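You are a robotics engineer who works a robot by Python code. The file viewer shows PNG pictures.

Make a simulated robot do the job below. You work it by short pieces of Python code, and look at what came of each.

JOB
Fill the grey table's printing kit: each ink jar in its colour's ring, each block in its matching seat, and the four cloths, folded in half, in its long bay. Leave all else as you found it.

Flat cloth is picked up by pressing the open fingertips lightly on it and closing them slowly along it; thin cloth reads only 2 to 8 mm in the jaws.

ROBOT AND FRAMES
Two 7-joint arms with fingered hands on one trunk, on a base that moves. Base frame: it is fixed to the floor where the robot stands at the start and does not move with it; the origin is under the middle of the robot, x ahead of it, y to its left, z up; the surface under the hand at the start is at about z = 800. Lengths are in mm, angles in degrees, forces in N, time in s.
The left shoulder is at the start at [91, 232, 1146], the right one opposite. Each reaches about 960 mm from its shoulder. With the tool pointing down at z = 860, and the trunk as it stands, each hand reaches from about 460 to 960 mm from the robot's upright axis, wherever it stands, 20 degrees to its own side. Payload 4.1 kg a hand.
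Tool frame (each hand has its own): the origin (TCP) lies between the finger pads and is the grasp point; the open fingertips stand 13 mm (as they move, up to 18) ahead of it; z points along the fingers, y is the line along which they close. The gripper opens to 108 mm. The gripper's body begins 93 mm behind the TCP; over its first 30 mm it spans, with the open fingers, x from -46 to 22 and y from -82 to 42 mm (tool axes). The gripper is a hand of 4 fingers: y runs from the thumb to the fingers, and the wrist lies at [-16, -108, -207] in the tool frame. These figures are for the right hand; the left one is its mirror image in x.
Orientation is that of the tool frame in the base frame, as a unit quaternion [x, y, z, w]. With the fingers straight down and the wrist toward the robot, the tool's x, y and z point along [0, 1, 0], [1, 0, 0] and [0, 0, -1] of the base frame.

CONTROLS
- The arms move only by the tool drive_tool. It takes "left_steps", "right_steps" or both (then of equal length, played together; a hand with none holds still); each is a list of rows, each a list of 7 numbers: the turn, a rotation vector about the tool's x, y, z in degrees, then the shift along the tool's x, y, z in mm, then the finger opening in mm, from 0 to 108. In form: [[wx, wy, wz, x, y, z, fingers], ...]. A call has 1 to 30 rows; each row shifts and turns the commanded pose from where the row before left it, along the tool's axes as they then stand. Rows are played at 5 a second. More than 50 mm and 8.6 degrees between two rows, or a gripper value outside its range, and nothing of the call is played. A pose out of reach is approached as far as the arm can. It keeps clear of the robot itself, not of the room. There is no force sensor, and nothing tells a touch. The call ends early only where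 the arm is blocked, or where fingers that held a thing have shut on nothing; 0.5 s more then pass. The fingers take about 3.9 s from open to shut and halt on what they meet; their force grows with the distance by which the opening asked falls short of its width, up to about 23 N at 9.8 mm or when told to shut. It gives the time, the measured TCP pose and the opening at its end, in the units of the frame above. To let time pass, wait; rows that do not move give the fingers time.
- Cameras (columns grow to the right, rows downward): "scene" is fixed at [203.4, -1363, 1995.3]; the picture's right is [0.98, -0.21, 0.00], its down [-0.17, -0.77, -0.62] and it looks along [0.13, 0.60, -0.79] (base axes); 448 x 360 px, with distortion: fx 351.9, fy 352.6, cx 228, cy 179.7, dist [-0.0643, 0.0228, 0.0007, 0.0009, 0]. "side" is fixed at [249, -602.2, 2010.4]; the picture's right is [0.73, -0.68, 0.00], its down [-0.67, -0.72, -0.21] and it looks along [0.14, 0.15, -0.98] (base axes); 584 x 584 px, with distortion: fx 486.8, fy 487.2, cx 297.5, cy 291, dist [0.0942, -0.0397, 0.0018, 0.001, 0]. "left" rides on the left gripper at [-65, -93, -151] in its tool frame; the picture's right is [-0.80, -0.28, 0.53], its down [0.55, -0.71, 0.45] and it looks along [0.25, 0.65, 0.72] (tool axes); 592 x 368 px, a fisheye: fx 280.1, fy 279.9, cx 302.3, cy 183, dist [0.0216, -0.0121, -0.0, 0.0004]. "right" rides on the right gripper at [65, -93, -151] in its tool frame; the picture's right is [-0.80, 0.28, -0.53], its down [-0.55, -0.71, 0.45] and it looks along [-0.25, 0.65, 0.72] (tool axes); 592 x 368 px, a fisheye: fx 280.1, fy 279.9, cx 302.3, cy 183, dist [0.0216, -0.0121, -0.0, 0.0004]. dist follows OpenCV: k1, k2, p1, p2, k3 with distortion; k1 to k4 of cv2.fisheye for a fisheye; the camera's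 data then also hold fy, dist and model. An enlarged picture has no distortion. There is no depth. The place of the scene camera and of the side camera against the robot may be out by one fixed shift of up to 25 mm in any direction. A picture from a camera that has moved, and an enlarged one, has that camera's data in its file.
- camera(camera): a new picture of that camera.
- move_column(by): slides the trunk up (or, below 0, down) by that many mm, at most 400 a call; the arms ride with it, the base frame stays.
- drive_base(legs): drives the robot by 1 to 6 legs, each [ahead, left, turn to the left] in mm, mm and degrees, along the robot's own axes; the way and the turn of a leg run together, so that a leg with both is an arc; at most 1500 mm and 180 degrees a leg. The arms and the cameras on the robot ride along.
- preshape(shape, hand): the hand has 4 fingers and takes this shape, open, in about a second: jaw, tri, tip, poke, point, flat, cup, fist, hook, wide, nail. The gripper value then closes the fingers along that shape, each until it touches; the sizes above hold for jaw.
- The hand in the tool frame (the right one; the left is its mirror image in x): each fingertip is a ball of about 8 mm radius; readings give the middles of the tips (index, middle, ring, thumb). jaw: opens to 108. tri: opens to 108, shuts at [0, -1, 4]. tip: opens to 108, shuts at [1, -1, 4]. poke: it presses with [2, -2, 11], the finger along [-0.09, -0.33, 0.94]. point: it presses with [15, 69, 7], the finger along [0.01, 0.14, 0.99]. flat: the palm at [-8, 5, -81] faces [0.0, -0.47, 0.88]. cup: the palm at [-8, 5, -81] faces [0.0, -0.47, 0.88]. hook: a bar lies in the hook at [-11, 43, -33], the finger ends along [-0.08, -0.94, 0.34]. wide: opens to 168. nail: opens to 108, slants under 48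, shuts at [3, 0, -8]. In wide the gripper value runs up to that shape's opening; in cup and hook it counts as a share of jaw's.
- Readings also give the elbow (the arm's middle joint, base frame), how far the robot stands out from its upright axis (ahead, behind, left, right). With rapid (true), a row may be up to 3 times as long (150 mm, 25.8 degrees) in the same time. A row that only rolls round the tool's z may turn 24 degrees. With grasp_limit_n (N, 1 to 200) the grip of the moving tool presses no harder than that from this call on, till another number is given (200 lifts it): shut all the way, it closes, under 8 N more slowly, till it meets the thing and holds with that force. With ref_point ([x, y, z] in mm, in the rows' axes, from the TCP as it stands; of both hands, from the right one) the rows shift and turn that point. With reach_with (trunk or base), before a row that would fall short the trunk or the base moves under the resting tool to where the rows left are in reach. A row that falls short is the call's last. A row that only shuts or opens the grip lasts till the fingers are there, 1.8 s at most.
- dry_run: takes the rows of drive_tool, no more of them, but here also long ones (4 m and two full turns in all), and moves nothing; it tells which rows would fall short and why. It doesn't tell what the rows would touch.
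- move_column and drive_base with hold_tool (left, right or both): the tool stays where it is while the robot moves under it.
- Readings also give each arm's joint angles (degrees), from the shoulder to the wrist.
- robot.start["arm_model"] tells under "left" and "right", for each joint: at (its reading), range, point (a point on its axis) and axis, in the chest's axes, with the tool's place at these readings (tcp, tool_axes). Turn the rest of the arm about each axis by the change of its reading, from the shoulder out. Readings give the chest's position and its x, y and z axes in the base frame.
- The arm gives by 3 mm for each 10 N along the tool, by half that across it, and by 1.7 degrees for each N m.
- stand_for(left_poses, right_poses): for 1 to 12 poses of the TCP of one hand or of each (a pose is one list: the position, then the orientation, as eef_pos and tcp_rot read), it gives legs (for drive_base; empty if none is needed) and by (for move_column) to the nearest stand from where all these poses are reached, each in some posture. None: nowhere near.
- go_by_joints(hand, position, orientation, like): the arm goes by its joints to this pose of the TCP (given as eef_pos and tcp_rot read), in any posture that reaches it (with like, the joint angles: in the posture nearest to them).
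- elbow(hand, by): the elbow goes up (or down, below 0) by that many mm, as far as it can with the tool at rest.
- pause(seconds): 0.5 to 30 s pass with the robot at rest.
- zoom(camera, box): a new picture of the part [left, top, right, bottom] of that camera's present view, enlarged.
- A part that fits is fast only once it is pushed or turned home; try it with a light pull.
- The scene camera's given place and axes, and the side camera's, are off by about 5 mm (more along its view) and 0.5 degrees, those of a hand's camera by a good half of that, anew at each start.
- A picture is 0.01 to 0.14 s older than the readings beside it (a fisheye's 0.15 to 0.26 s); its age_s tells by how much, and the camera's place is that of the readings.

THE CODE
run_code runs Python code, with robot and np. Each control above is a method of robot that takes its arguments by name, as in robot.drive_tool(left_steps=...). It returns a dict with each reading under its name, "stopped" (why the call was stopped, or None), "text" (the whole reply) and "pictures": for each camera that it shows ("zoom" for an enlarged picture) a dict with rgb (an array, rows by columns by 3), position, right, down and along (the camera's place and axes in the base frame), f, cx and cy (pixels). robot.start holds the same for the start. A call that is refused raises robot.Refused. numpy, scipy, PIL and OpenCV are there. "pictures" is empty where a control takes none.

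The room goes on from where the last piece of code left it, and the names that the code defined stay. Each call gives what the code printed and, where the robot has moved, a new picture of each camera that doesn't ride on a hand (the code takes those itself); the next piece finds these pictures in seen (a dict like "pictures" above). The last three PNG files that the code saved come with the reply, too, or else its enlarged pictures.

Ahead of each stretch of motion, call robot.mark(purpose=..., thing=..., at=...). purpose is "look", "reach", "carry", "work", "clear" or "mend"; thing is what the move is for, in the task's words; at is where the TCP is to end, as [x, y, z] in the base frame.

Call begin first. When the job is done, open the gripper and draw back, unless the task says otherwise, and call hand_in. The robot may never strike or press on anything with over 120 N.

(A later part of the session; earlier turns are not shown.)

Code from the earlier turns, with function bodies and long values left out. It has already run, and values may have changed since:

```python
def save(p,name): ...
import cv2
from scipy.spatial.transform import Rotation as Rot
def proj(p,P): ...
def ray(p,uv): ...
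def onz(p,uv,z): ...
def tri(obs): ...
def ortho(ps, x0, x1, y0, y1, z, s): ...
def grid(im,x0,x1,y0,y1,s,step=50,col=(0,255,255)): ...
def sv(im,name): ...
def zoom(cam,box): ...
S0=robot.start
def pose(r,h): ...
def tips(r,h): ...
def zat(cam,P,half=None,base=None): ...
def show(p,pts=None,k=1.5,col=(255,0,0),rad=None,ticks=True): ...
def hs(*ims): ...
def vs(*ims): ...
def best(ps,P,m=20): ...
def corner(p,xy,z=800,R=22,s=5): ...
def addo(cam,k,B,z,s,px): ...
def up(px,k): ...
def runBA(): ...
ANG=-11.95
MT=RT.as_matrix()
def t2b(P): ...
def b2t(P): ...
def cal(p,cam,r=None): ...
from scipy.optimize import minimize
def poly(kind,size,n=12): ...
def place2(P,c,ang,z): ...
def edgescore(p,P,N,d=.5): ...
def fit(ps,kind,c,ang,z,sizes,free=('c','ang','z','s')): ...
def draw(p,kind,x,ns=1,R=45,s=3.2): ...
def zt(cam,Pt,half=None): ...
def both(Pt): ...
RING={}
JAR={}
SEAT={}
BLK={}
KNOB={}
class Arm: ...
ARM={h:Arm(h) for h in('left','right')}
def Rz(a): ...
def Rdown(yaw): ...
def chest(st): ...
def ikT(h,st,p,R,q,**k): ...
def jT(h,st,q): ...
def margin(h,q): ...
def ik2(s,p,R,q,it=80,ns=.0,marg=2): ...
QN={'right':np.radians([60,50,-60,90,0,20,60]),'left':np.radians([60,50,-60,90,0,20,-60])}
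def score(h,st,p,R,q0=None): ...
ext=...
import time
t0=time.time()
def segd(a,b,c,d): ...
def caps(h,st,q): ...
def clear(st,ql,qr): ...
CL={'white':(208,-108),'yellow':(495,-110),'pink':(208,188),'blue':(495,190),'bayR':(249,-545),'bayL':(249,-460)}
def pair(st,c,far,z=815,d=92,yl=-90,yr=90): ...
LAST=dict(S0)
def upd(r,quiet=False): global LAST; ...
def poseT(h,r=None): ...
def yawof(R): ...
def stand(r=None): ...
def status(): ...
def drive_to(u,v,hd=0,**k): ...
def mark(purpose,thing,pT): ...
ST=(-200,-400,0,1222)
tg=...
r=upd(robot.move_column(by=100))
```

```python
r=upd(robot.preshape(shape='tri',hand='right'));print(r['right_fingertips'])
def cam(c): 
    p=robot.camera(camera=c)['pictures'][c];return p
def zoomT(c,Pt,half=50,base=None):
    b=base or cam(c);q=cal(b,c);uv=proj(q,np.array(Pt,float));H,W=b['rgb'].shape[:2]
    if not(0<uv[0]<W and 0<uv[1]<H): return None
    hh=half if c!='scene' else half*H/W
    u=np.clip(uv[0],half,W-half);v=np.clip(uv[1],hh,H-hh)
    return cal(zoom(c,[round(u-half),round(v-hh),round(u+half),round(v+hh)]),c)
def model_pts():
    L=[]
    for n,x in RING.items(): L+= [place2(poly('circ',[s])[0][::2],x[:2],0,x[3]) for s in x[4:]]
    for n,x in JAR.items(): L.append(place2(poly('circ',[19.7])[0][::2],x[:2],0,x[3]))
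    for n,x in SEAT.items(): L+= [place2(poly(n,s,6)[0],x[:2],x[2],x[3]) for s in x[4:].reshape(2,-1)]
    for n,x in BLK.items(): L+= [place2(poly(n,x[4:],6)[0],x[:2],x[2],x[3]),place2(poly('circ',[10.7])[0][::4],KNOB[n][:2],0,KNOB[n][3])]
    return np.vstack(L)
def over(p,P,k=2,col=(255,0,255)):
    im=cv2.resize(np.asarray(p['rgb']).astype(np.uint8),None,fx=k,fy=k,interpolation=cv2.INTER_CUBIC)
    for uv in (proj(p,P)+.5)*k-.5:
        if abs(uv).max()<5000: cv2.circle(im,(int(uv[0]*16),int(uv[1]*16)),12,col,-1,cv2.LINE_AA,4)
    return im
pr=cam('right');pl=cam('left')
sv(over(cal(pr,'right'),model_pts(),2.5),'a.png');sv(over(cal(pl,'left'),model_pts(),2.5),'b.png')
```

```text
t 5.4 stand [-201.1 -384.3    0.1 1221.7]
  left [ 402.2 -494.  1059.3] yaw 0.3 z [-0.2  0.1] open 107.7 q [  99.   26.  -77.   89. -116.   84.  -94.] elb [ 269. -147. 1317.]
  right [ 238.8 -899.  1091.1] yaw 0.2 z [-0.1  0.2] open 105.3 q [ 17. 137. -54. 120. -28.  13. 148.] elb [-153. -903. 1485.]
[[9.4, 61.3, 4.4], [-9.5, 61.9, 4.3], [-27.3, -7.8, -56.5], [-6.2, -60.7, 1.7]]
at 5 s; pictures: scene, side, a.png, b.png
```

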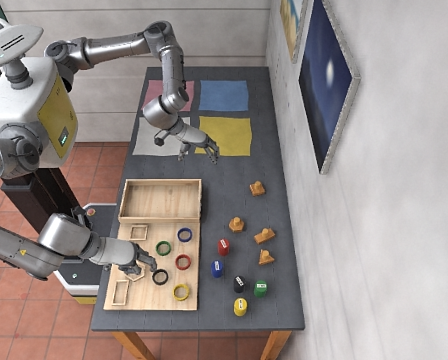

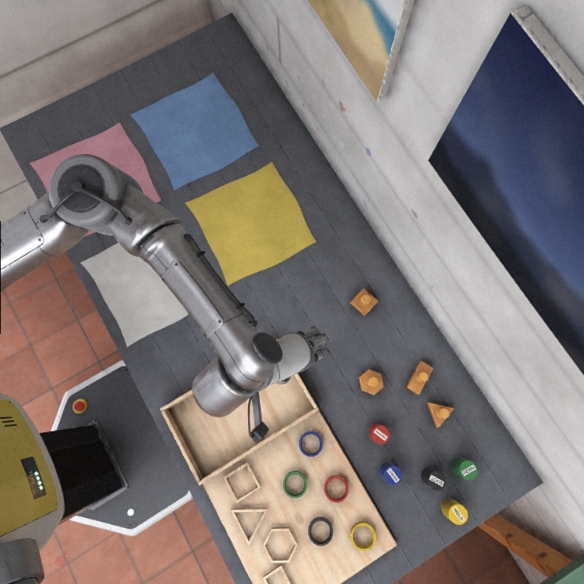

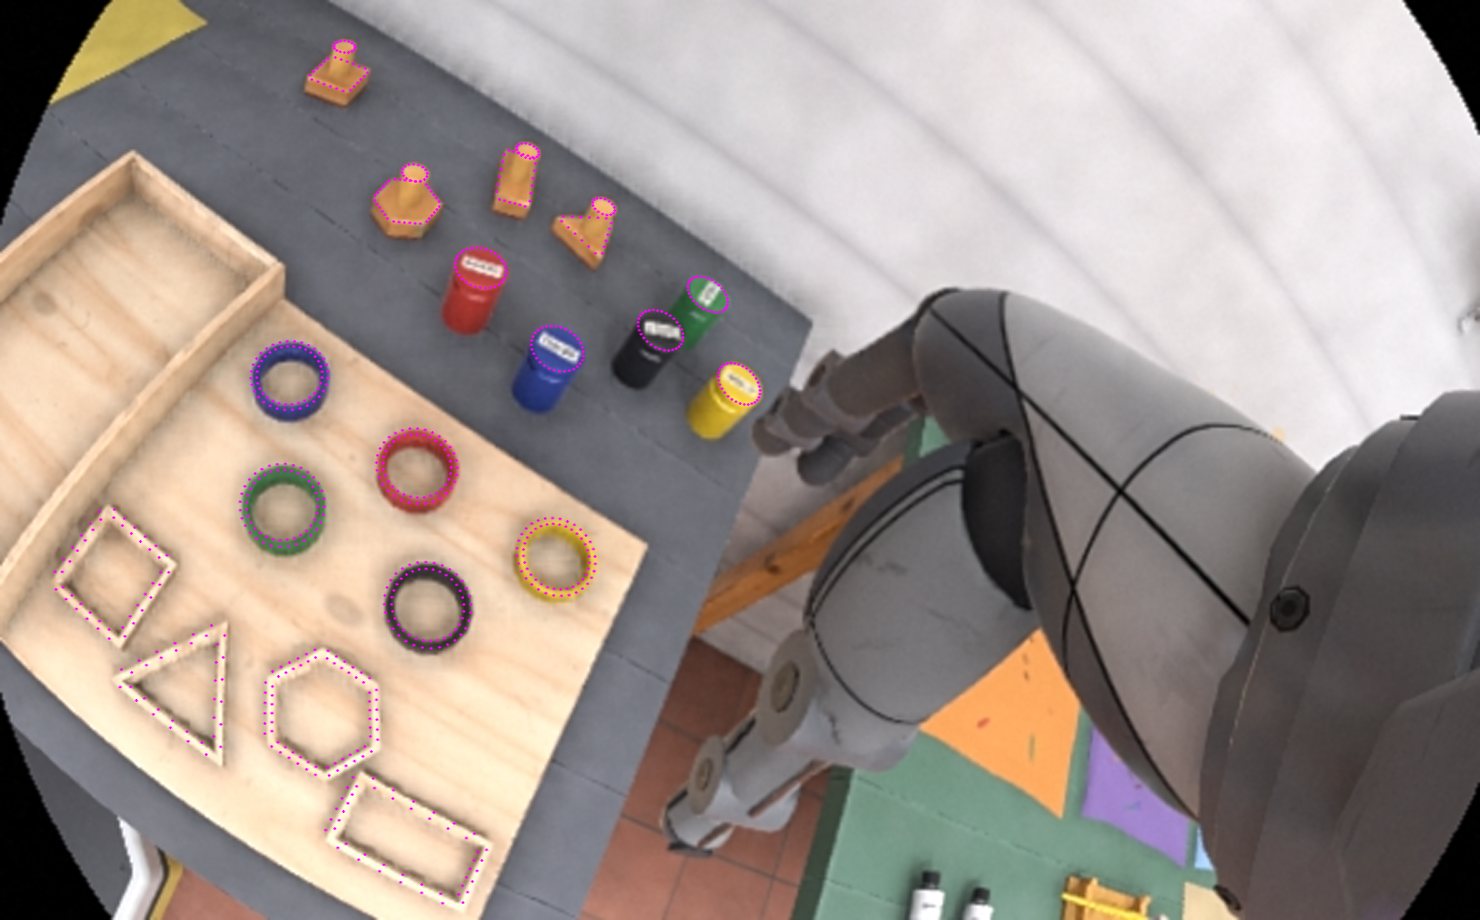

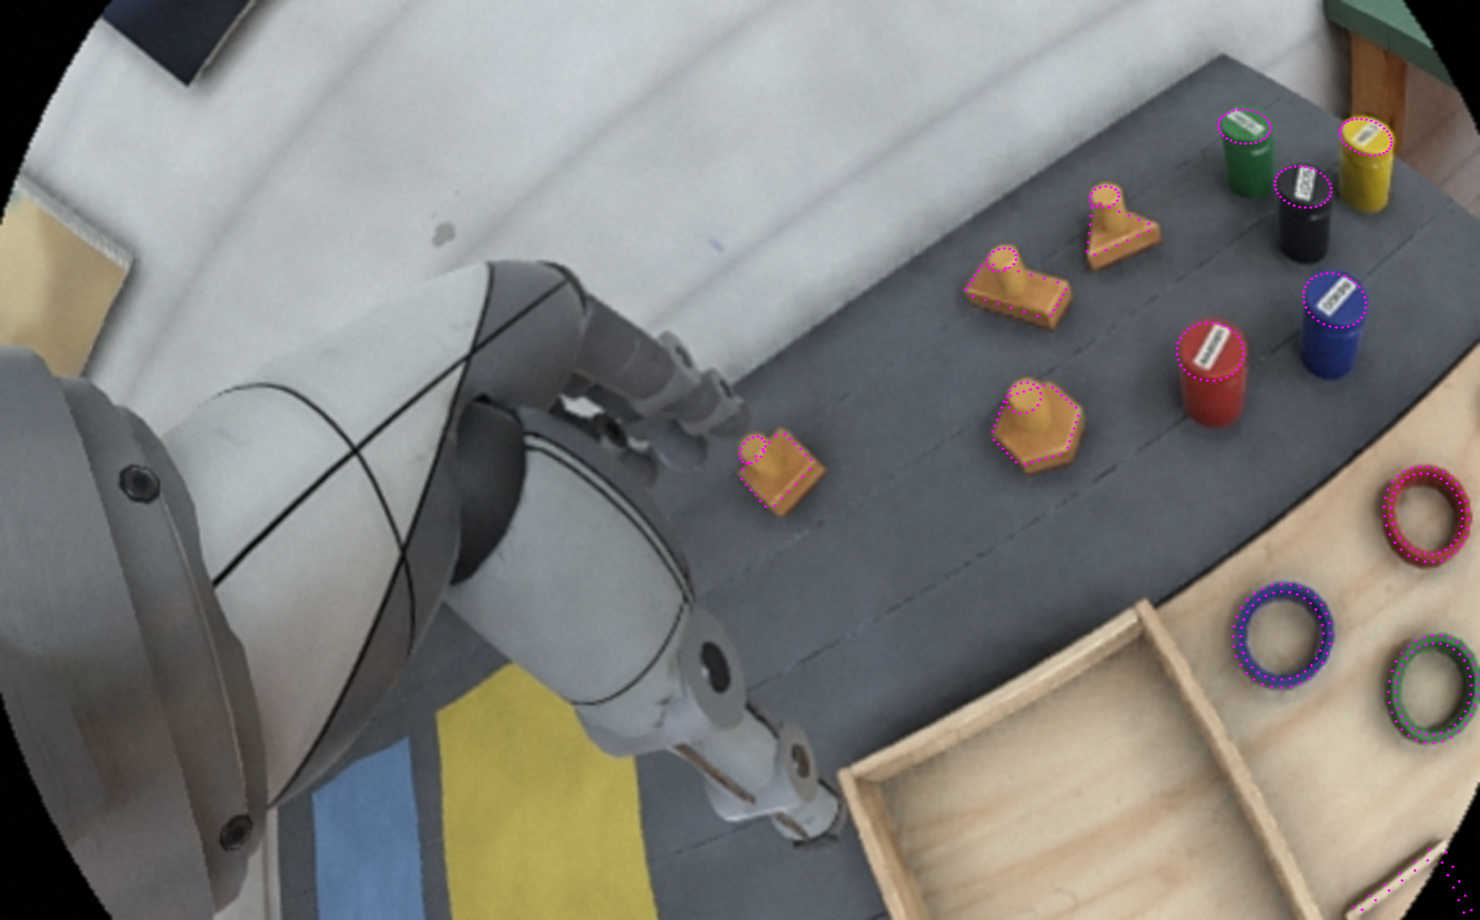

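```python
from scipy.spatial.transform import Slerp
from scipy.ndimage import gaussian_filter1d
SIDE1=[cal(zoom('side',[x,y,x+120,y+120]),'side') for x in range(10,230,100) for y in range(60,270,100)]
SCENE1=[cal(zoom('scene',[x,y,x+80,y+64]),'scene') for x in (125,185) for y in (65,110)]
CMD={h:poseT(h) for h in('left','right')};OPEN={'left':108.,'right':108.}
def W(p,R=None,v=45,o=None,r=30): return dict(p=np.array(p,float),R=(Rdown(R) if np.isscalar(R) else R),v=v,o=o,r=r)
def dense(h,wps):
    """corner-rounded path; returns positions, rotations, waypoint parameter"""
    P=[CMD[h][0]]+[w['p'] for w in wps];Rs=[CMD[h][1]]
    for w in wps: Rs.append(Rs[-1] if w['R'] is None else w['R'])
    n=len(wps);N=60;s=np.linspace(0,n,n*N+1);P=np.array(P)
    X=np.stack([np.interp(s,np.arange(n+1),P[:,k]) for k in range(3)],1)
    for i in range(1,n):
        a,b=np.linalg.norm(P[i]-P[i-1]),np.linalg.norm(P[i+1]-P[i])
        if min(a,b)<1e-6: continue
        r=wps[i-1]['r'];ra,rb=min(r if np.isscalar(r) else r[0],a*.5),min(r if np.isscalar(r) else r[1],b*.5)
        if min(ra,rb)<=0: continue
        s0,s1=i-ra/a,i+rb/b;m=(s>=s0)&(s<=s1);t=np.where(s[m]<i,(s[m]-s0)/(i-s0)/2,.5+(s[m]-i)/(s1-i)/2)[:,None]
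        A=P[i]+(P[i-1]-P[i])*ra/a;Bq=P[i]+(P[i+1]-P[i])*rb/b;X[m]=(1-t)**2*A+2*t*(1-t)*P[i]+t*t*Bq
    return s,X,Slerp(np.arange(n+1),Rot.from_matrix(np.array(Rs)))
def plan(acc=14,wmax=8,**hands):
    D={h:dense(h,w) for h,w in hands.items()};s=list(D.values())[0][0];n=int(round(s[-1]))
    seg=np.minimum(((s[1:]+s[:-1])/2).astype(int),n-1)
    dl=np.zeros(len(s)-1);vm=np.full(len(s)-1,1e9)
    for h,(s_,X,SL) in D.items():
        R=SL(s);d=np.maximum(np.linalg.norm(np.diff(X,axis=0),axis=1),np.degrees((R[:-1].inv()*R[1:]).magnitude())*45/wmax)
        dl=np.maximum(dl,d);vm=np.minimum(vm,np.array([w['v'] for w in hands[h]])[seg])
    dl=np.maximum(dl,1e-6)
    v=np.r_[3,np.minimum(vm[1:],vm[:-1]),3].astype(float)
    for i in range(len(dl)): v[i+1]=min(v[i+1],np.sqrt(v[i]**2+2*acc*dl[i]))
    for i in range(len(dl))[::-1]: v[i]=min(v[i],np.sqrt(v[i+1]**2+2*acc*dl[i]))
    T=np.r_[0,np.cumsum(2*dl/(v[1:]+v[:-1]))];k=max(1,int(np.ceil(T[-1])))
    sk=np.interp(np.arange(1,k+1)*T[-1]/k,T,s);out={}
    for h,(s_,X,SL) in D.items():
        Xk=np.stack([np.interp(sk,s,X[:,j]) for j in range(3)],1);Rk=SL(sk).as_matrix()
        os_=[];o=OPEN[h]
        for w in hands[h]: o=o if w['o'] is None else w['o'];os_.append(o)
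        out[h]=[(Xk[j],Rk[j],os_[min(int(sk[j]-1e-6),n-1)]) for j in range(k)]
    return out
def torows(h,tr,start=None):
    p,R=start or CMD[h];rows=[]
    for x,Q,o in tr:
        rows.append([float(a) for a in np.r_[Rot.from_matrix(R.T@Q).as_rotvec(degrees=True),R.T@(x-p),o]]);p,R=x,Q
    return rows
def dry(pl):
    r=robot.dry_run(**{h+'_steps':torows(h,t[:30]) for h,t in pl.items()});print(len(list(pl.values())[0]),'rows:',r['text'][:900]);return r
def run(pl,quiet=False,**k):
    n=len(list(pl.values())[0])
    for i in range(0,n,30):
        r=robot.drive_tool(**{h+'_steps':torows(h,t[i:i+30]) for h,t in pl.items()},**k);upd(r,True)
        bad=bool(r.get('stopped'))
        for h,t in pl.items():
            x,Q,o=t[i:i+30][-1];CMD[h]=(x,Q);OPEN[h]=o
            p,R=poseT(h);e=p-x;ea=np.degrees(Rot.from_matrix(R@Q.T).as_rotvec())
            if not quiet or np.linalg.norm(e)>3: print(' ',h,'err',e,ea)
            if bad or np.linalg.norm(e)>12: CMD[h]=(p,R);bad=True
        if bad: status();raise RuntimeError('fell short: '+r['text'][:700])
    if not quiet: status()
    return r
def grip(o,n=1,hands=('right',),**k): return run({h:[CMD[h]+(o,)]*n for h in hands},**k)
GOFF=np.array([0,.8,0])
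def tcp_for(c,z,yaw,off=GOFF): return np.r_[c[:2],z]-Rdown(yaw)@off
pb=tcp_for(JAR['blue'],847,0)
pl=plan(right=[W(pb+[-30,-12,110],0,o=62,r=50),W(pb+[0,0,45],0)],left=[W([320,-150,1020],-75,r=50),W([300,-100,1000],-90)])
dry(pl)
```

```text
15 rows: left hand would fall short: row 9, 10, 11, 12, 13, 14 (row 9: joint 7 at its end (1 is at the shoulder); short by 17.0 mm and 4.0 degrees; another posture of the arm reaches the last pose; with reach_with the robot looks for a place from which the rows are in reach)
left fingertips at the last pose, as now bent (base frame): [[251.0, -216.0, 997.0], [269.0, -221.0, 997.0], [287.0, -225.0, 1001.0], [292.0, -100.0, 998.0]]
right fingertips at the last pose, as now bent (base frame): [[356.0, -875.0, 890.0], [352.0, -895.0, 890.0], [280.0, -897.0, 951.0], [233.0, -867.0, 891.0]]
at 5 s; pictures: scene, side, 144_zoom.png, 145_zoom.png, 146_zoom.png
```

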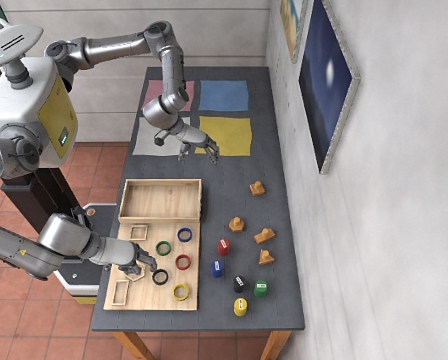

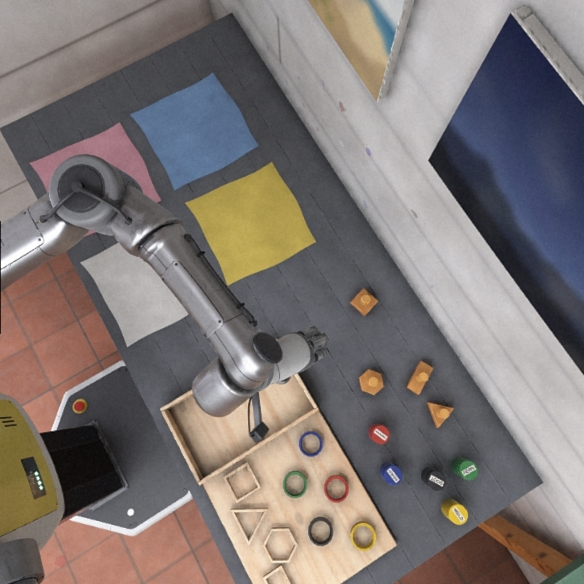

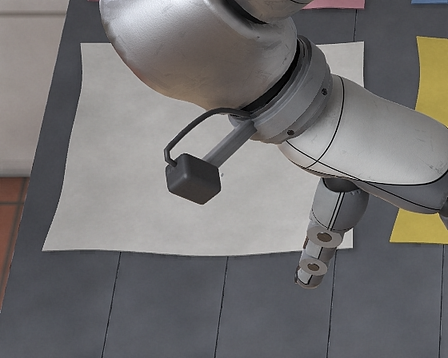

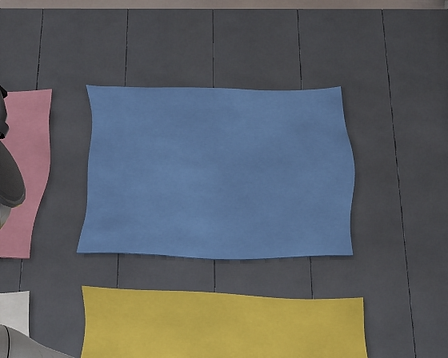

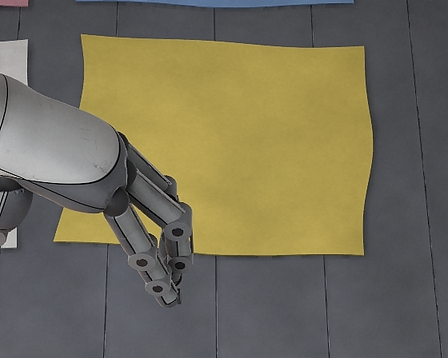

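```python
QA=np.radians([60,50,-70,90,50,-60,60]);QB=np.radians([90,30,-77,89,-116,83,-120])
for st in [(-160,-230,0,1222)]:
  for n,c in CL.items():
    for h,yaw,du in(('left',-90,92),('right',90,-92),('left',-90,-92),('right',90,92)):
        out=[]
        for q0 in(QA,QB):
            s,q=score(h,st,np.array([c[0]+du,c[1],815.]),Rdown(yaw),q0);out.append((int(s),np.degrees(q).round().astype(int).tolist()))
        print(n,h,du,out)
s,q=score('left',stand(),np.array([300,-100,1000.]),Rdown(-90),QA);print(s,np.degrees(q))
```

```text
white left 92 [(17, [47, 59, -73, 126, 72, -45, -18]), (10, [101, 41, -137, 108, -143, -11, -136])]
white right -92 [(12, [50, 23, -95, 132, 25, -63, 34]), (25, [79, 18, -99, 119, -139, 42, -135])]
white left -92 [(2, [70, 62, -132, 142, -9, -27, 54]), (8, [70, 61, -108, 136, -137, 26, -163])]
white right 92 [(32, [58, 26, -81, 111, 55, -50, 8]), (19, [107, 11, -127, 92, -130, -5, -122])]
yellow left 92 [(20, [62, 26, -51, 50, 96, -70, -67]), (-1, [87, 16, -142, 28, -162, -61, -100])]
yellow right -92 [(46, [62, 23, -76, 93, 73, -48, -12]), (11, [108, 5, -136, 73, -144, -21, -103])]
yellow left -92 [(36, [52, 52, -67, 107, 87, -50, -34]), (6, [103, 33, -141, 88, -150, -25, -122])]
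yellow right 92 [(-22, [78, -7, -48, 11, 93, -63, -73]), (-39, [91, -6, -141, 18, -162, -54, -83])]
pink left 92 [(36, [26, 82, -48, 107, 116, -56, -77]), (-46, [90, 68, -145, 89, -162, -41, -143])]
pink right -92 [(3, [70, -19, -94, 81, 43, -49, 38]), (1, [85, -21, -92, 60, -106, 36, -165])]
pink left -92 [(12, [20, 104, -66, 131, 124, -31, -91]), (-67, [81, 87, -145, 115, -162, -21, -165])]
pink right 92 [(3, [76, -20, -83, 53, 73, -41, -2]), (-93, [98, -14, -113, 50, -81, 16, -170])]
blue left 92 [(-37, [65, 35, -33, 17, 90, -91, -104]), (-43, [77, 36, -143, 18, -162, -80, -117])]
blue right -92 [(-49, [86, -21, -92, 33, 106, -34, -24]), (-126, [96, -12, -113, 45, -85, 14, -170])]
blue left -92 [(45, [36, 69, -45, 87, 112, -69, -78]), (-25, [89, 57, -145, 68, -162, -55, -133])]
blue right 92 [(-145, [76, -15, -70, 32, 87, -39, -36]), (-210, [95, -12, -122, 37, -82, 6, -170])]
bayR left 92 [(20, [71, -2, -82, 74, 68, -44, 1]), (-101, [99, -1, -117, 63, -83, 11, -170])]
bayR right -92 [(4, [26, 93, -69, 140, 90, -30, -52]), (-22, [92, 75, -145, 124, -162, -9, -150])]
bayR left -92 [(19, [65, -3, -92, 99, 39, -53, 35]), (16, [93, -7, -102, 80, -109, 26, -151])]
bayR right 92 [(32, [36, 74, -56, 111, 105, -52, -60]), (-10, [97, 57, -145, 95, -162, -32, -132])]
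bayL left 92 [(33, [66, 11, -82, 90, 63, -46, 4]), (-57, [98, 8, -117, 76, -89, 9, -170])]
bayL right -92 [(2, [64, 83, -121, 142, 37, -15, 1]), (7, [93, 66, -140, 128, -146, -1, -156])]
bayL left -92 [(30, [59, 9, -92, 114, 35, -57, 34]), (26, [91, 4, -103, 97, -124, 29, -137])]
bayL right 92 [(27, [43, 68, -64, 117, 94, -47, -45]), (2, [101, 49, -144, 99, -155, -25, -131])]
21.445896482838705 [ 52.1  83.3 -49.6 122.6 117.  -61.  -46. ]
at 5 s; pictures: none, as the robot has not moved
```

```python
def simj(h,q1,st=None):
    st=st or stand();q0=np.radians(LAST[h+'_joint angles']);c,Rc=chest(st);o=[]
    for t in np.linspace(0,1,9): o.append(c+Rc@ARM[h].fk(q0+(q1-q0)*t)[0])
    return np.array(o)
def byj(h,p,R,q):
    r=upd(robot.go_by_joints(hand=h,position=[float(a) for a in t2b(p)],orientation=[float(a) for a in Rot.from_matrix(MT@R).as_quat()],like=[float(a) for a in np.degrees(q)]))
    CMD[h]=(np.array(p,float),R);return r
pw=np.array([330,-110,980.]);s,q=score('left',stand(),pw,Rdown(-90),QA);print(s,np.degrees(q));print(simj('left',q))
mark('reach','white cloth',pw)
r=byj('left',pw,Rdown(-90),q)
```

```text
26.67834435227405 [ 53.1  77.8 -51.4 117.3 113.9 -61.9 -46.4]
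[[ 398.9 -490.4 1064.5]
 [ 300.  -537.1 1090.3]
 [ 267.5 -561.2 1201.8]
 [ 331.3 -530.9 1321.6]
 [ 454.4 -442.2 1368.2]
 [ 559.2 -322.7 1308.7]
 [ 577.7 -213.2 1175.8]
 [ 490.1 -141.9 1043.3]
 [ 330.  -110.   980. ]]
t 11.0 stand [-201.1 -384.3    0.1 1221.8]
  left [ 329.9 -110.3  979.8] yaw -89.8 z [ 0.  -0.1] open 107.7 q [ 53.  79. -52. 118. 114. -61. -47.] elb [  62.  194. 1224.]
  right [ 239.  -898.3 1091.5] yaw 0.2 z [-0.1  0.1] open 105.3 q [ 17. 137. -54. 120. -29.  13. 148.] elb [-152. -905. 1484.]
at 11 s; pictures: scene, side
```

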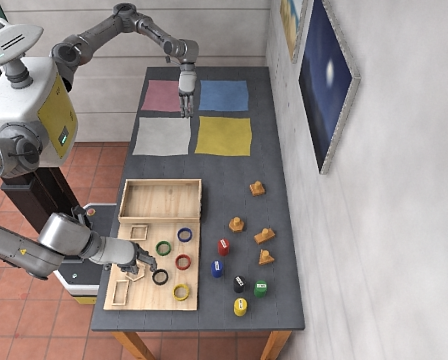

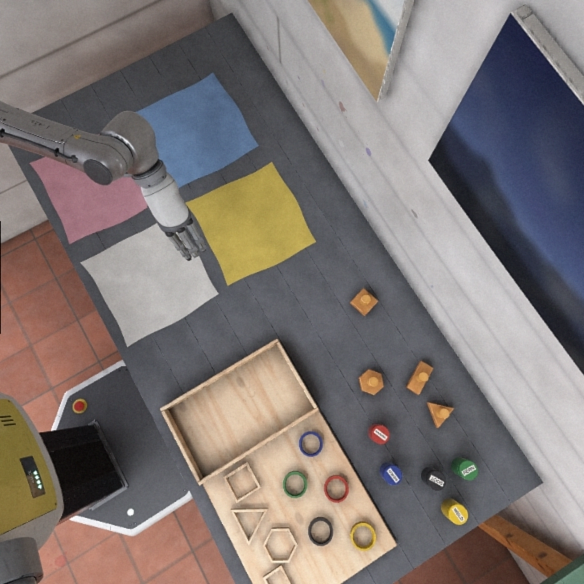

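```python
mark('reach','blue ink jar',pb)
pl=plan(right=[W(pb+[-30,-12,110],0,o=62,r=50),W(pb+[0,0,45],0)])
dry(pl);r=run(pl);print(r['right_fingertips'])
def tipsT(h,r=None): return b2t(tips(r or LAST,h))
def look(Pt,P,cams=('right','scene','side'),half={'right':75,'left':75,'scene':38,'side':49},k=1.2,balls=None):
    ims=[];ps={}
    for c in cams:
        p=zoomT(c,Pt,half[c]);ps[c]=p
        if p is None: continue
        im=over(p,P,k*(1.3 if c=='scene' else 1))
        if balls is not None:
            kk=k*(1.3 if c=='scene' else 1)
            for b in balls:
                uv=(proj(p,b)+.5)*kk-.5;rr=8*p['f']*kk/((b-p['position'])@p['along']);cv2.circle(im,(int(uv[0]*16),int(uv[1]*16)),int(rr*16),(0,255,0),1,cv2.LINE_AA,4)
        ims.append(im)
    return hs(*ims),ps
im,ps=look(np.r_[JAR['blue'][:2],865],model_pts(),balls=tipsT('right')[[0,1,3]]);sv(im,'a.png')
```

```text
11 rows: every row is in reach
right fingertips at the last pose, as now bent (base frame): [[356.0, -875.0, 890.0], [352.0, -895.0, 890.0], [280.0, -897.0, 954.0], [233.0, -867.0, 892.0]]
  right err [-1.1  0.7  1.9] [-0.2 -0.   0. ]
t 15.9 stand [-201.1 -384.3    0.1 1221.6]
  left [ 330.1 -109.9  979.9] yaw -89.8 z [ 0.  -0.1] open 107.7 q [ 53.  79. -52. 118. 114. -61. -47.] elb [  61.  194. 1225.]
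  right [ 468.3 -792.6  893.9] yaw 0.0 z [ 0.  -0.2] open 62.1 q [ 31.  66. -40. 106.  44. -60.  47.] elb [  44. -948. 1099.]
[[9.1, 38.5, 4.6], [-10.5, 39.2, 4.0], [-26.9, -8.2, -59.3], [-3.4, -38.4, 2.9]]
at 16 s; pictures: scene, side
```

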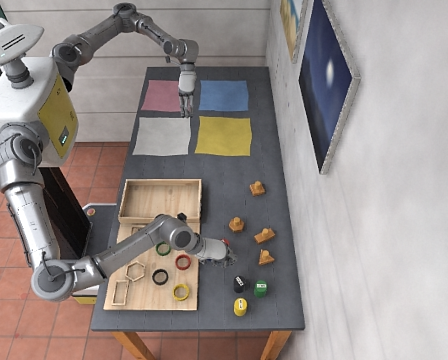

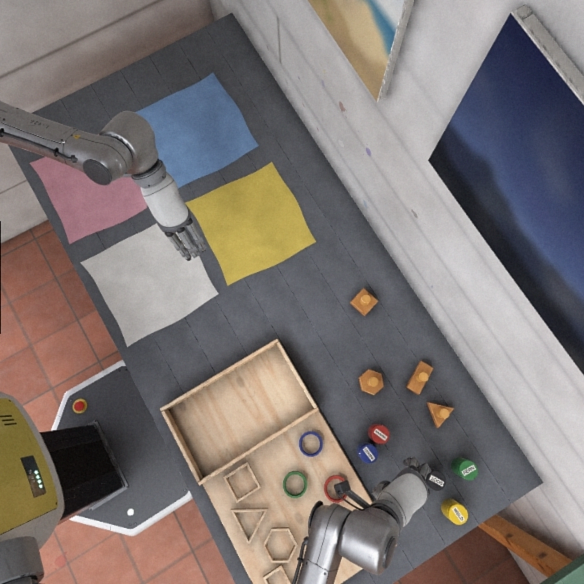

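```python
print(r['text'])
im,ps=look(np.array([470,-750,840.]),model_pts(),balls=tipsT('right')[[0,1,3]],half={'right':130,'scene':50,'side':80});sv(im,'a1.png')
sv(over(cal(cam('right'),'right'),model_pts(),2.5),'a2.png')
```

```text
t: 15.9
left_eef_pos: [300.2, -175.9, 979.9]
left_tcp_rot: [0.995, -0.102, 0.0, 0.001]
left_opening: 107.7
left_shape: jaw
left_fingertips: [[-9.6, 60.8, 3.9], [9.7, 61.7, 3.9], [28.4, 61.8, 0.1], [6.8, -60.9, 1.5]]
left_joint angles: [53.2, 78.8, -51.6, 118.0, 114.5, -61.0, -46.6]
left_elbow: [100.0, 177.0, 1225.0]
right_eef_pos: [294.0, -872.4, 893.9]
right_tcp_rot: [0.777, 0.63, -0.001, 0.001]
right_opening: 62.1
right_shape: tri
right_fingertips: [[9.1, 38.5, 4.6], [-10.5, 39.2, 4.0], [-26.9, -8.2, -59.3], [-3.4, -38.4, 2.9]]
right_joint angles: [31.2, 65.9, -39.7, 106.0, 43.7, -59.9, 46.8]
right_elbow: [-153.0, -937.0, 1099.0]
right joints allow a turn about the tool's z of: [130.0, -190.0]
trunk travel left (down, up): [-729.0, 211.0]
robot x, y, heading: [-276.3, -334.3, -11.8]
stands out: [740.0, 290.0, 650.0, 640.0]
chest position: [-270.1, -336.9, 1221.6]
chest axes: [[0.9791, -0.2033, -0.0036], [0.2033, 0.9791, 0.0001], [0.0035, -0.0009, 1.0]]
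at 16 s; pictures: a2.png
```

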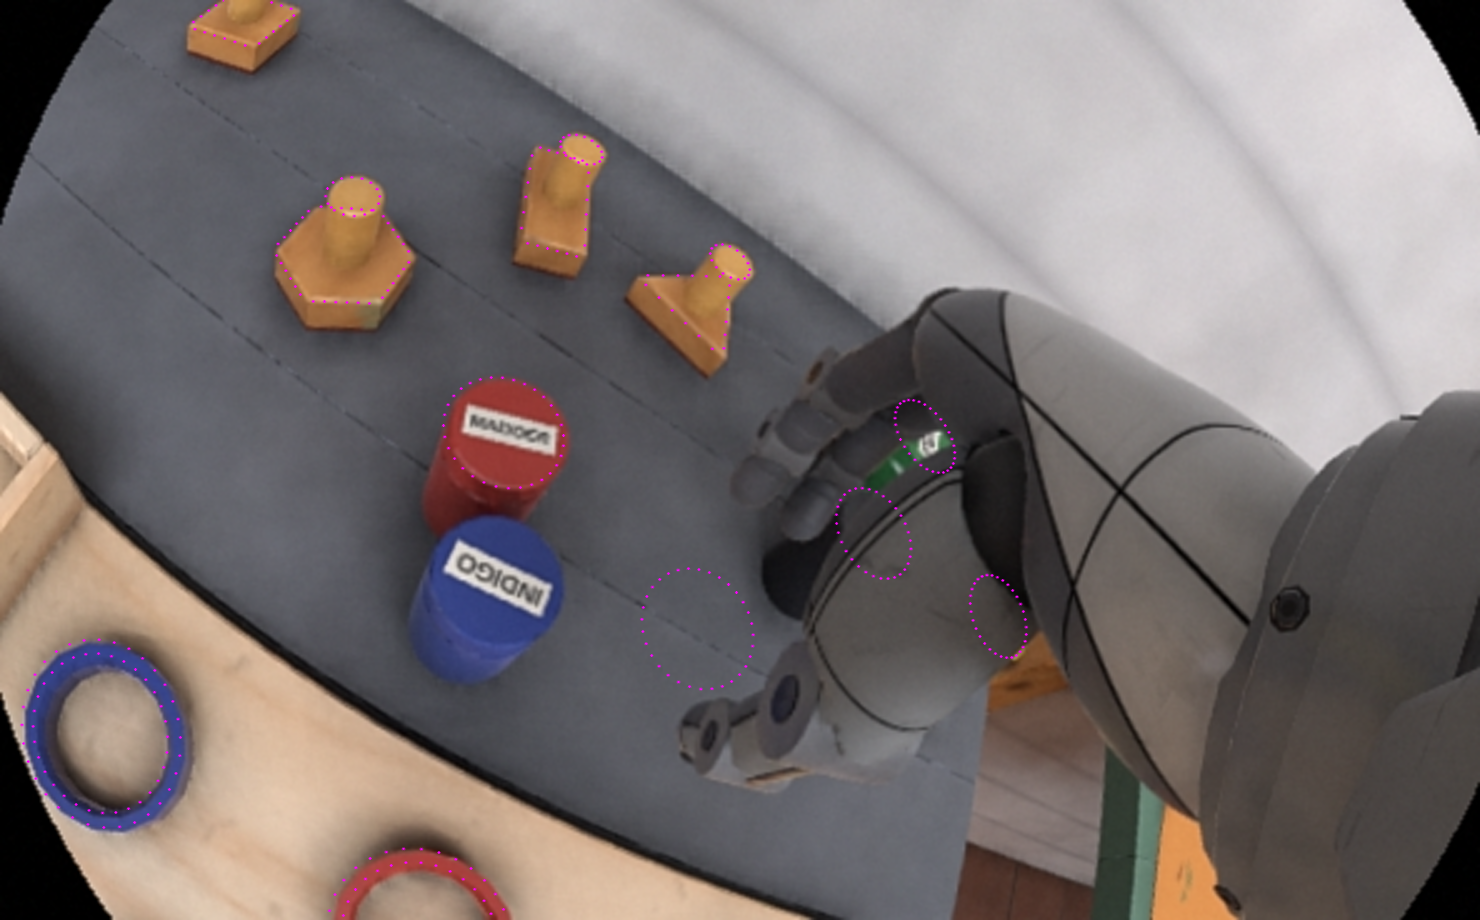

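```python
def look(Pt,P,cams=('right','scene','side'),half={'right':75,'left':75,'scene':38,'side':49},k=1.05,balls=None):
    ims=[];ps={}
    for c in cams:
        p=zoomT(c,Pt,half[c]);ps[c]=p
        if p is None: continue
        kk=k*(1.3 if c=='scene' else 1);im=over(p,P,kk)
        if balls is not None:
            for b in balls:
                uv=(proj(p,b)+.5)*kk-.5;rr=8*p['f']*kk/((b-p['position'])@p['along']);cv2.circle(im,(int(uv[0]*16),int(uv[1]*16)),int(rr*16),(0,255,0),1,cv2.LINE_AA,4)
        ims.append(im)
    return hs(*ims),ps
pr=cal(cam('right'),'right');c=onz(pr,up((497,577),2.5),860.5)[0];print(c)
ps=[zoomT('right',c,50),zoomT('side',c,49)]
for p in ps: print(fit([p],'circ',c[:2],0,860.5,[[19.7]],('c',)))
JAR['blue']=fit(ps,'circ',c[:2],0,860.5,[[19.7]],('c',))
p=zoomT('side',np.r_[JAR['red'][:2],860.5],49);print('red',fit([p],'circ',JAR['red'][:2],0,860.5,[[19.7]],('c',)),JAR['red'])
im,ps=look(np.array([470,-780,840.]),model_pts(),cams=('scene','side'),half={'scene':75,'side':130},k=1.6,balls=tipsT('right')[[0,1,3]]);sv(im,'a.png')
```

```text
[ 450.2 -731.6  860.5]
[ 449.3 -732.7    0.   860.5   19.7]
[ 449.3 -730.4    0.   860.5   19.7]
red [ 493.2 -709.5    0.   860.5   19.7] [ 493.1 -709.7    0.   860.1   19.7]
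at 16 s; pictures: a.png
```

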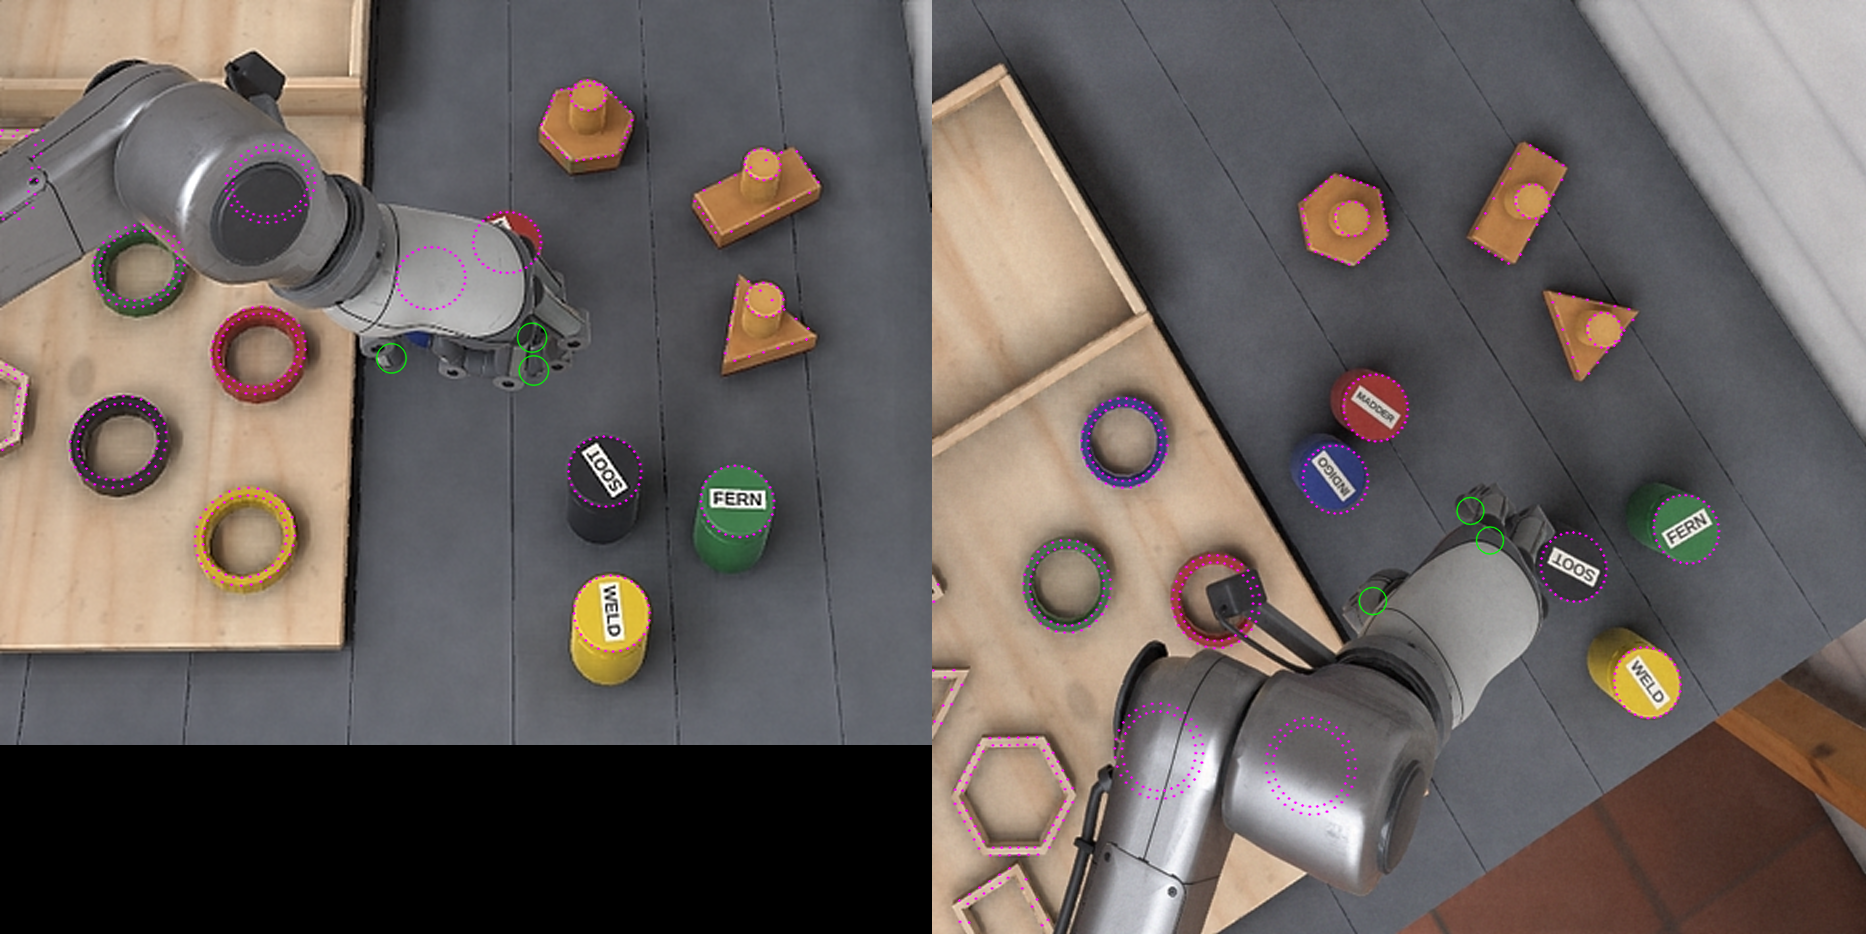

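```python
JAR['blue'][:2]=[449.3,-730.8]
def simpath(h,pl):
    q=np.radians(LAST[h+'_joint angles']);st=stand();Q=[q]
    for x,R,o in pl[h]:
        q,e=ikT(h,st,x,R,q,it=30);Q.append(q)
        if e>1: print('  my ik short',x,e)
    Q=np.degrees(Q);print(h,'max step',np.abs(np.diff(Q,axis=0)).max(0).round(),'min',Q.min(0).round(),'max',Q.max(0).round())
pb=tcp_for(JAR['blue'],847,-45)
pl=plan(right=[W(pb+[0,0,50],-45,v=30,r=14),W(pb,v=14)])
simpath('right',pl);dry(pl)
mark('reach','blue ink jar',pb)
r=run(pl)
im,ps=look(np.r_[JAR['blue'][:2],850],model_pts(),balls=tipsT('right')[[0,1,3]]);sv(im,'a.png')
```

```text
right max step [1. 2. 1. 1. 3. 5. 6.] min [  31.   47.  -45.  105.   20. -100.   47.] max [ 35.  66. -40. 110.  44. -60.  92.]
14 rows: every row is in reach
right fingertips at the last pose, as now bent (base frame): [[315.0, -834.0, 845.0], [300.0, -845.0, 845.0], [260.0, -814.0, 909.0], [262.0, -776.0, 846.0]]
  right err [-1.3  1.   1.3] [-0.3 -0.   0.1]
t 19.1 stand [-201.1 -384.3    0.1 1222.5]
  left [ 330.1 -109.4  979.8] yaw -89.8 z [ 0.  -0.1] open 107.7 q [ 53.  79. -52. 118. 114. -61. -47.] elb [  61.  195. 1226.]
  right [ 447.4 -729.3  848.3] yaw -44.9 z [ 0.  -0.3] open 62.1 q [ 33.  48. -45. 106.  20. -96.  93.] elb [  89. -871. 1016.]
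at 19 s; pictures: scene, side, a.png
```

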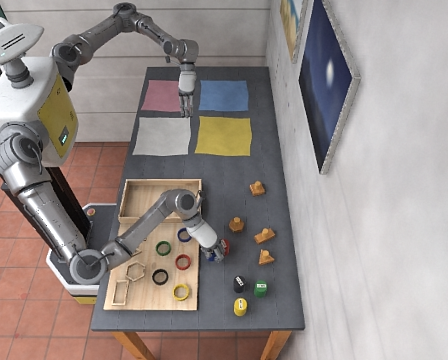

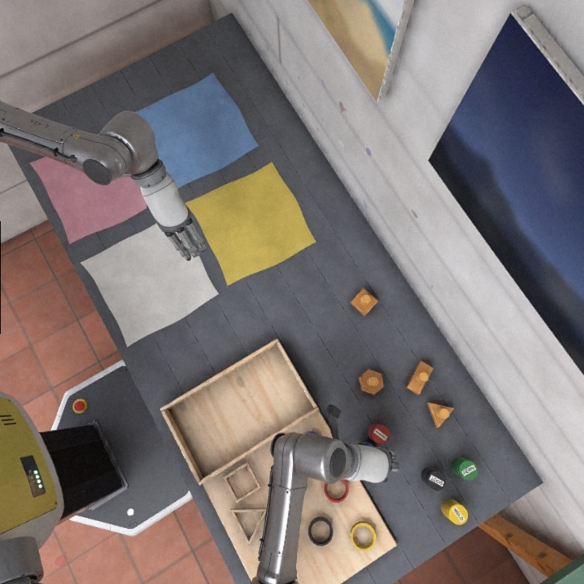

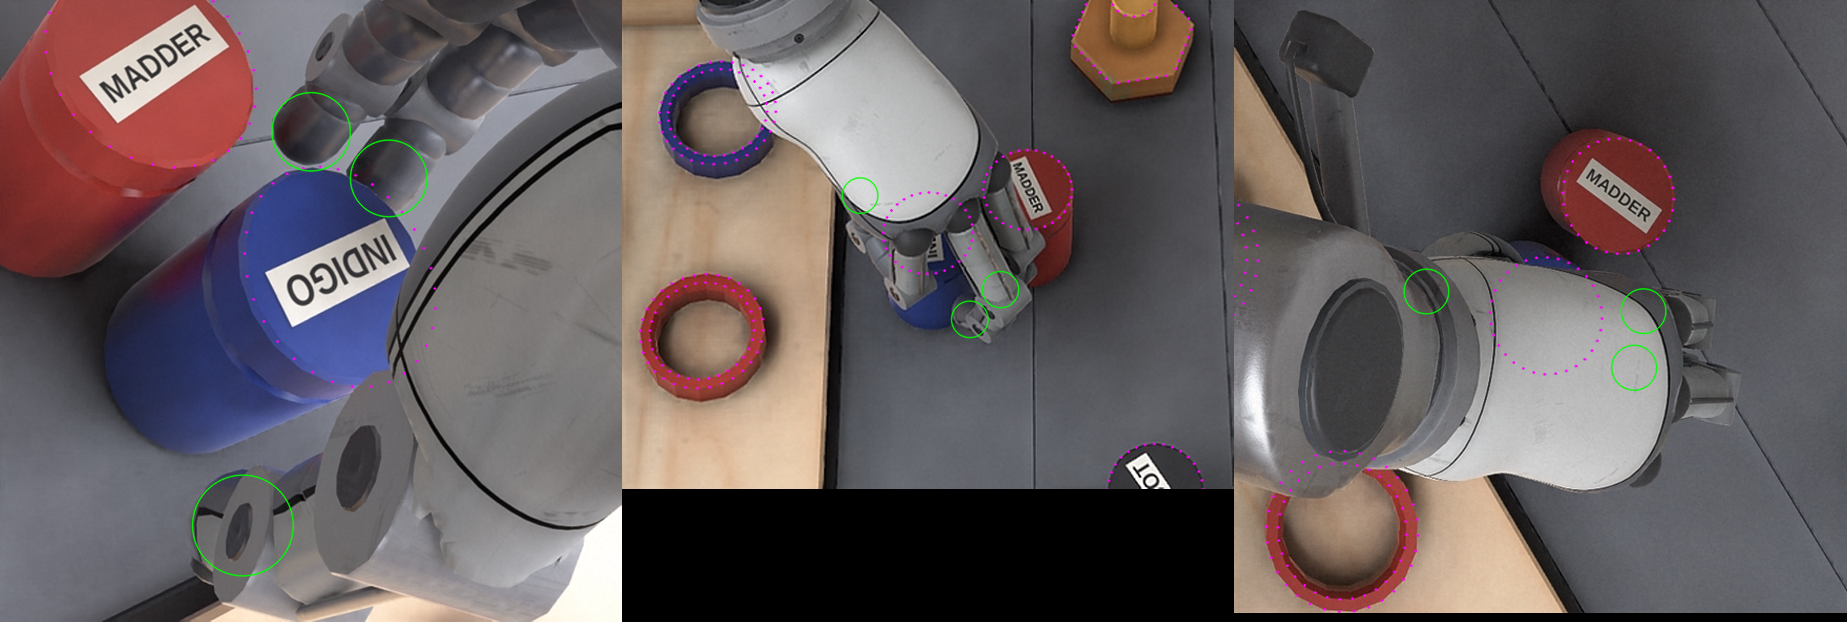

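```python
def sync(*hs_):
    for h in hs_ or ('left','right'): CMD[h]=poseT(h)
def simpath(h,pl):
    q=np.radians(LAST[h+'_joint angles']);st=stand();Q=[q];E=[]
    for x,R,o in pl[h]:
        q,e=ikT(h,st,x,R,q,it=30);Q.append(q);E.append(jT(h,st,q)[3])
        if e>1: print('  my ik short',x,e)
    Q=np.degrees(Q);print(h,'max step',np.abs(np.diff(Q,axis=0)).max(0).round(),'min',Q.min(0).round(),'max',Q.max(0).round(),'elbow z min',np.min(E,0)[2].round())
sync()
r=grip(0,grasp_limit_n=15);print(r['right_fingertips'])
def fitvis(p,kind,c,ang,z,size,keep,free=('c',)):
    """fit only the outline points picked by keep(P3)"""
    P,N=poly(kind,size);m=keep(place2(P,c,ang,z));P,N=P[m],N[m];fa='ang' in free
    def sc(y,d): a=y[2] if fa else ang;return -edgescore(p,place2(P,y[:2],a,z),place2(N,[0,0],a,0),d)
    y=np.r_[c,ang][:3 if fa else 2]
    for d in(1.,.5,.3): y=minimize(sc,y,args=(d,),method='Nelder-Mead',options=dict(initial_simplex=np.vstack([y,y+np.eye(len(y))*d]),xatol=.02,fatol=1e-4)).x
    return y
im,ps=look(np.r_[JAR['blue'][:2],850],model_pts(),balls=tipsT('right')[[0,1,3]]);sv(im,'a.png')
```

```text
right err [-0.3 -0.2  0.2] [ 0.1 -0.1 -0.1]
t 21.0 stand [-201.1 -384.3    0.1 1222.5]
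  left [ 330.1 -109.5  979.8] yaw -89.8 z [ 0.  -0.1] open 107.7 q [ 53.  79. -52. 118. 114. -61. -47.] elb [  61.  194. 1226.]
  right [ 447.1 -729.4  848.5] yaw -45.1 z [ 0.1 -0.2] open 32.1 q [ 33.  48. -45. 106.  20. -96.  93.] elb [  89. -871. 1016.]
[[10.4, 22.3, 4.7], [-10.3, 21.2, 4.1], [-26.5, -7.3, -64.0], [-1.8, -26.0, 2.1]]
at 21 s; pictures: scene, side, a.png
```

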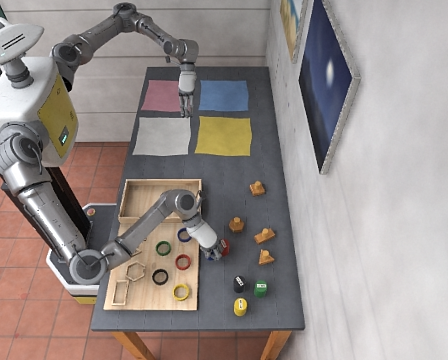

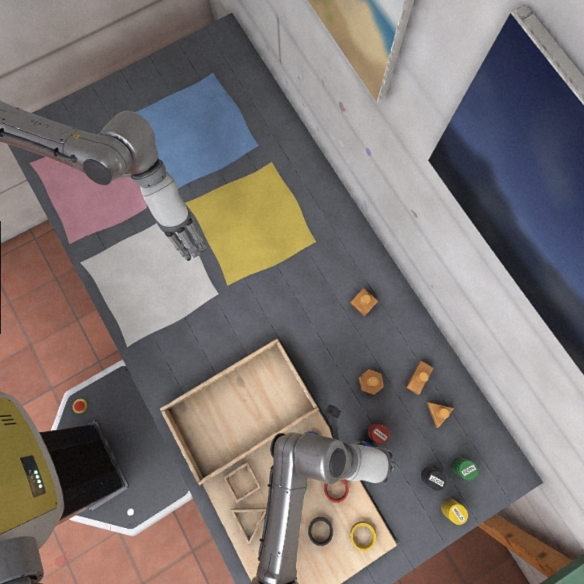

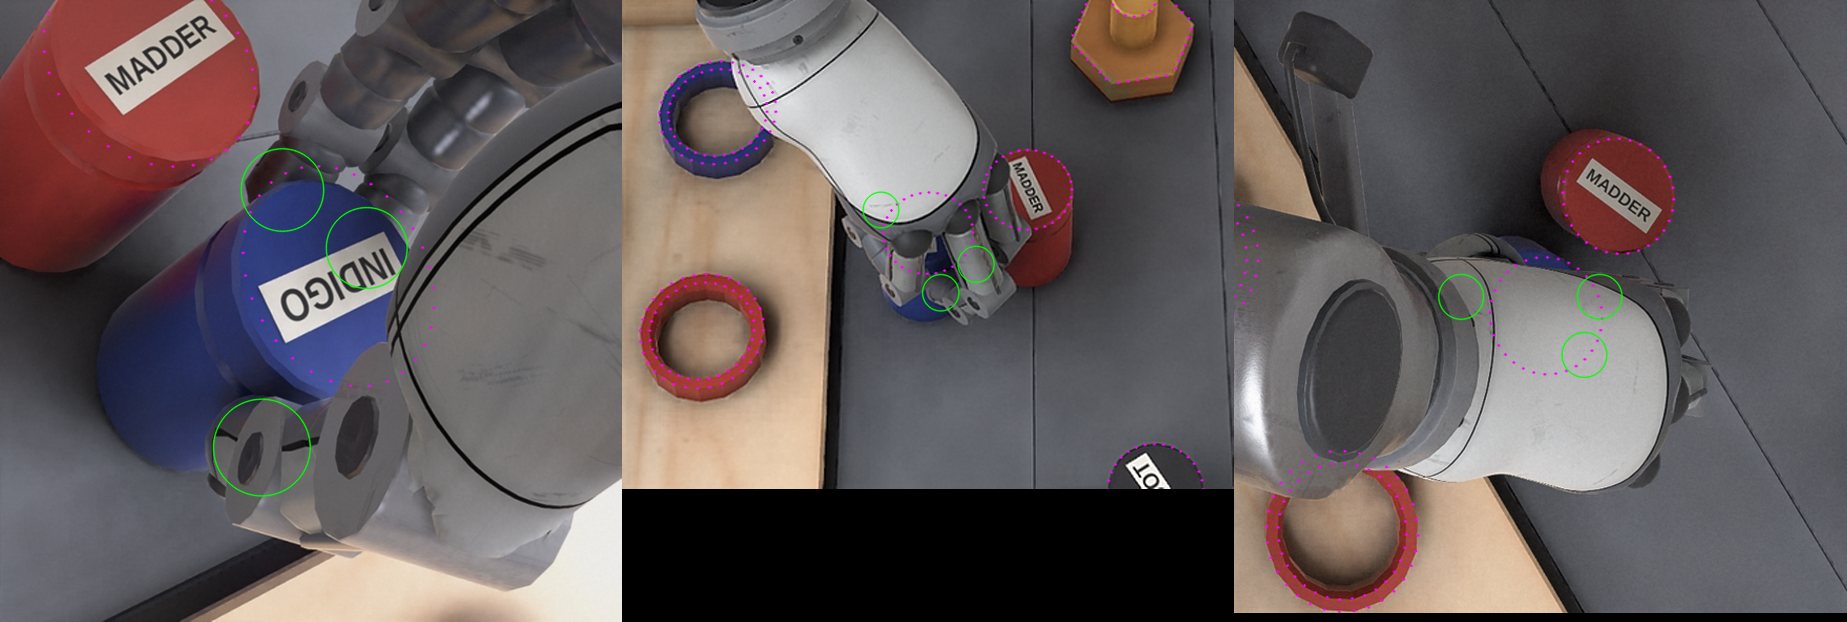

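```python
ZG=poseT('right')[0][2]
HO=np.array([0.5,-1.5,0])
def carry_plan(c,yaw,ztop,zhov,off,v=40):
    p0=CMD['right'][0];pt=tcp_for(c,zhov,yaw,off)
    return plan(right=[W([p0[0],p0[1],ztop],None,v=22,r=(min(25,(ztop-p0[2])*.35),35)),W([pt[0],pt[1],ztop],yaw,v=v,r=(35,25)),W(pt,v=14)])
sync('right')
pl=carry_plan(RING['blue'],15,905,ZG+34,HO)
simpath('right',pl);dry(pl)
mark('carry','blue ink jar',tcp_for(RING['blue'],ZG+10,15,HO))
r=run(pl);print(r['right_fingertips'])
def jarpts(c,z0,ax=np.array([0,0,1.])):
    P=poly('circ',[20])[0];e1=np.cross([0,1,0],ax);e1/=np.linalg.norm(e1);e2=np.cross(ax,e1)
    C=np.r_[c[:2],z0]
    return np.vstack([C+P[:,:1]*e1+P[:,1:]*e2,C+ax*59.5+(P[:,:1]*e1+P[:,1:]*e2)*.985])
def ringpts(n): x=RING[n];return np.vstack([place2(poly('circ',[s])[0],x[:2],0,x[3]) for s in x[4:]])
p,R=poseT('right');c=p+R@HO
im,ps=look(np.r_[RING['blue'][:2],855],np.vstack([ringpts('blue'),jarpts(c,p[2]-ZG+801)]));sv(im,'a.png')
```

```text
right max step [1. 2. 1. 3. 2. 4. 5.] min [  25.   48.  -45.  106.   20. -102.   53.] max [ 35.  66. -42. 131.  36. -66.  93.] elbow z min 1021.0
15 rows: every row is in reach
right fingertips at the last pose, as now bent (base frame): [[229.0, -700.0, 878.0], [230.0, -720.0, 879.0], [202.0, -738.0, 947.0], [182.0, -714.0, 880.0]]
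  right err [ 0.2 -0.5  0. ] [-0.   0.2  0.2]
t 24.5 stand [-201.1 -384.3    0.1 1221.5]
  left [ 330.2 -109.8  979.9] yaw -89.8 z [ 0.  -0.1] open 107.7 q [ 53.  79. -52. 118. 114. -61. -47.] elb [  61.  194. 1225.]
  right [ 350.6 -652.3  882.5] yaw 15.2 z [-0.2 -0. ] open 31.3 q [ 25.  65. -45. 131.  32. -66.  53.] elb [  19. -950. 1073.]
[[9.8, 22.0, 3.9], [-10.3, 21.2, 4.1], [-26.9, -4.8, -71.0], [-1.8, -26.0, 2.1]]
at 25 s; pictures: scene, side, a.png
```

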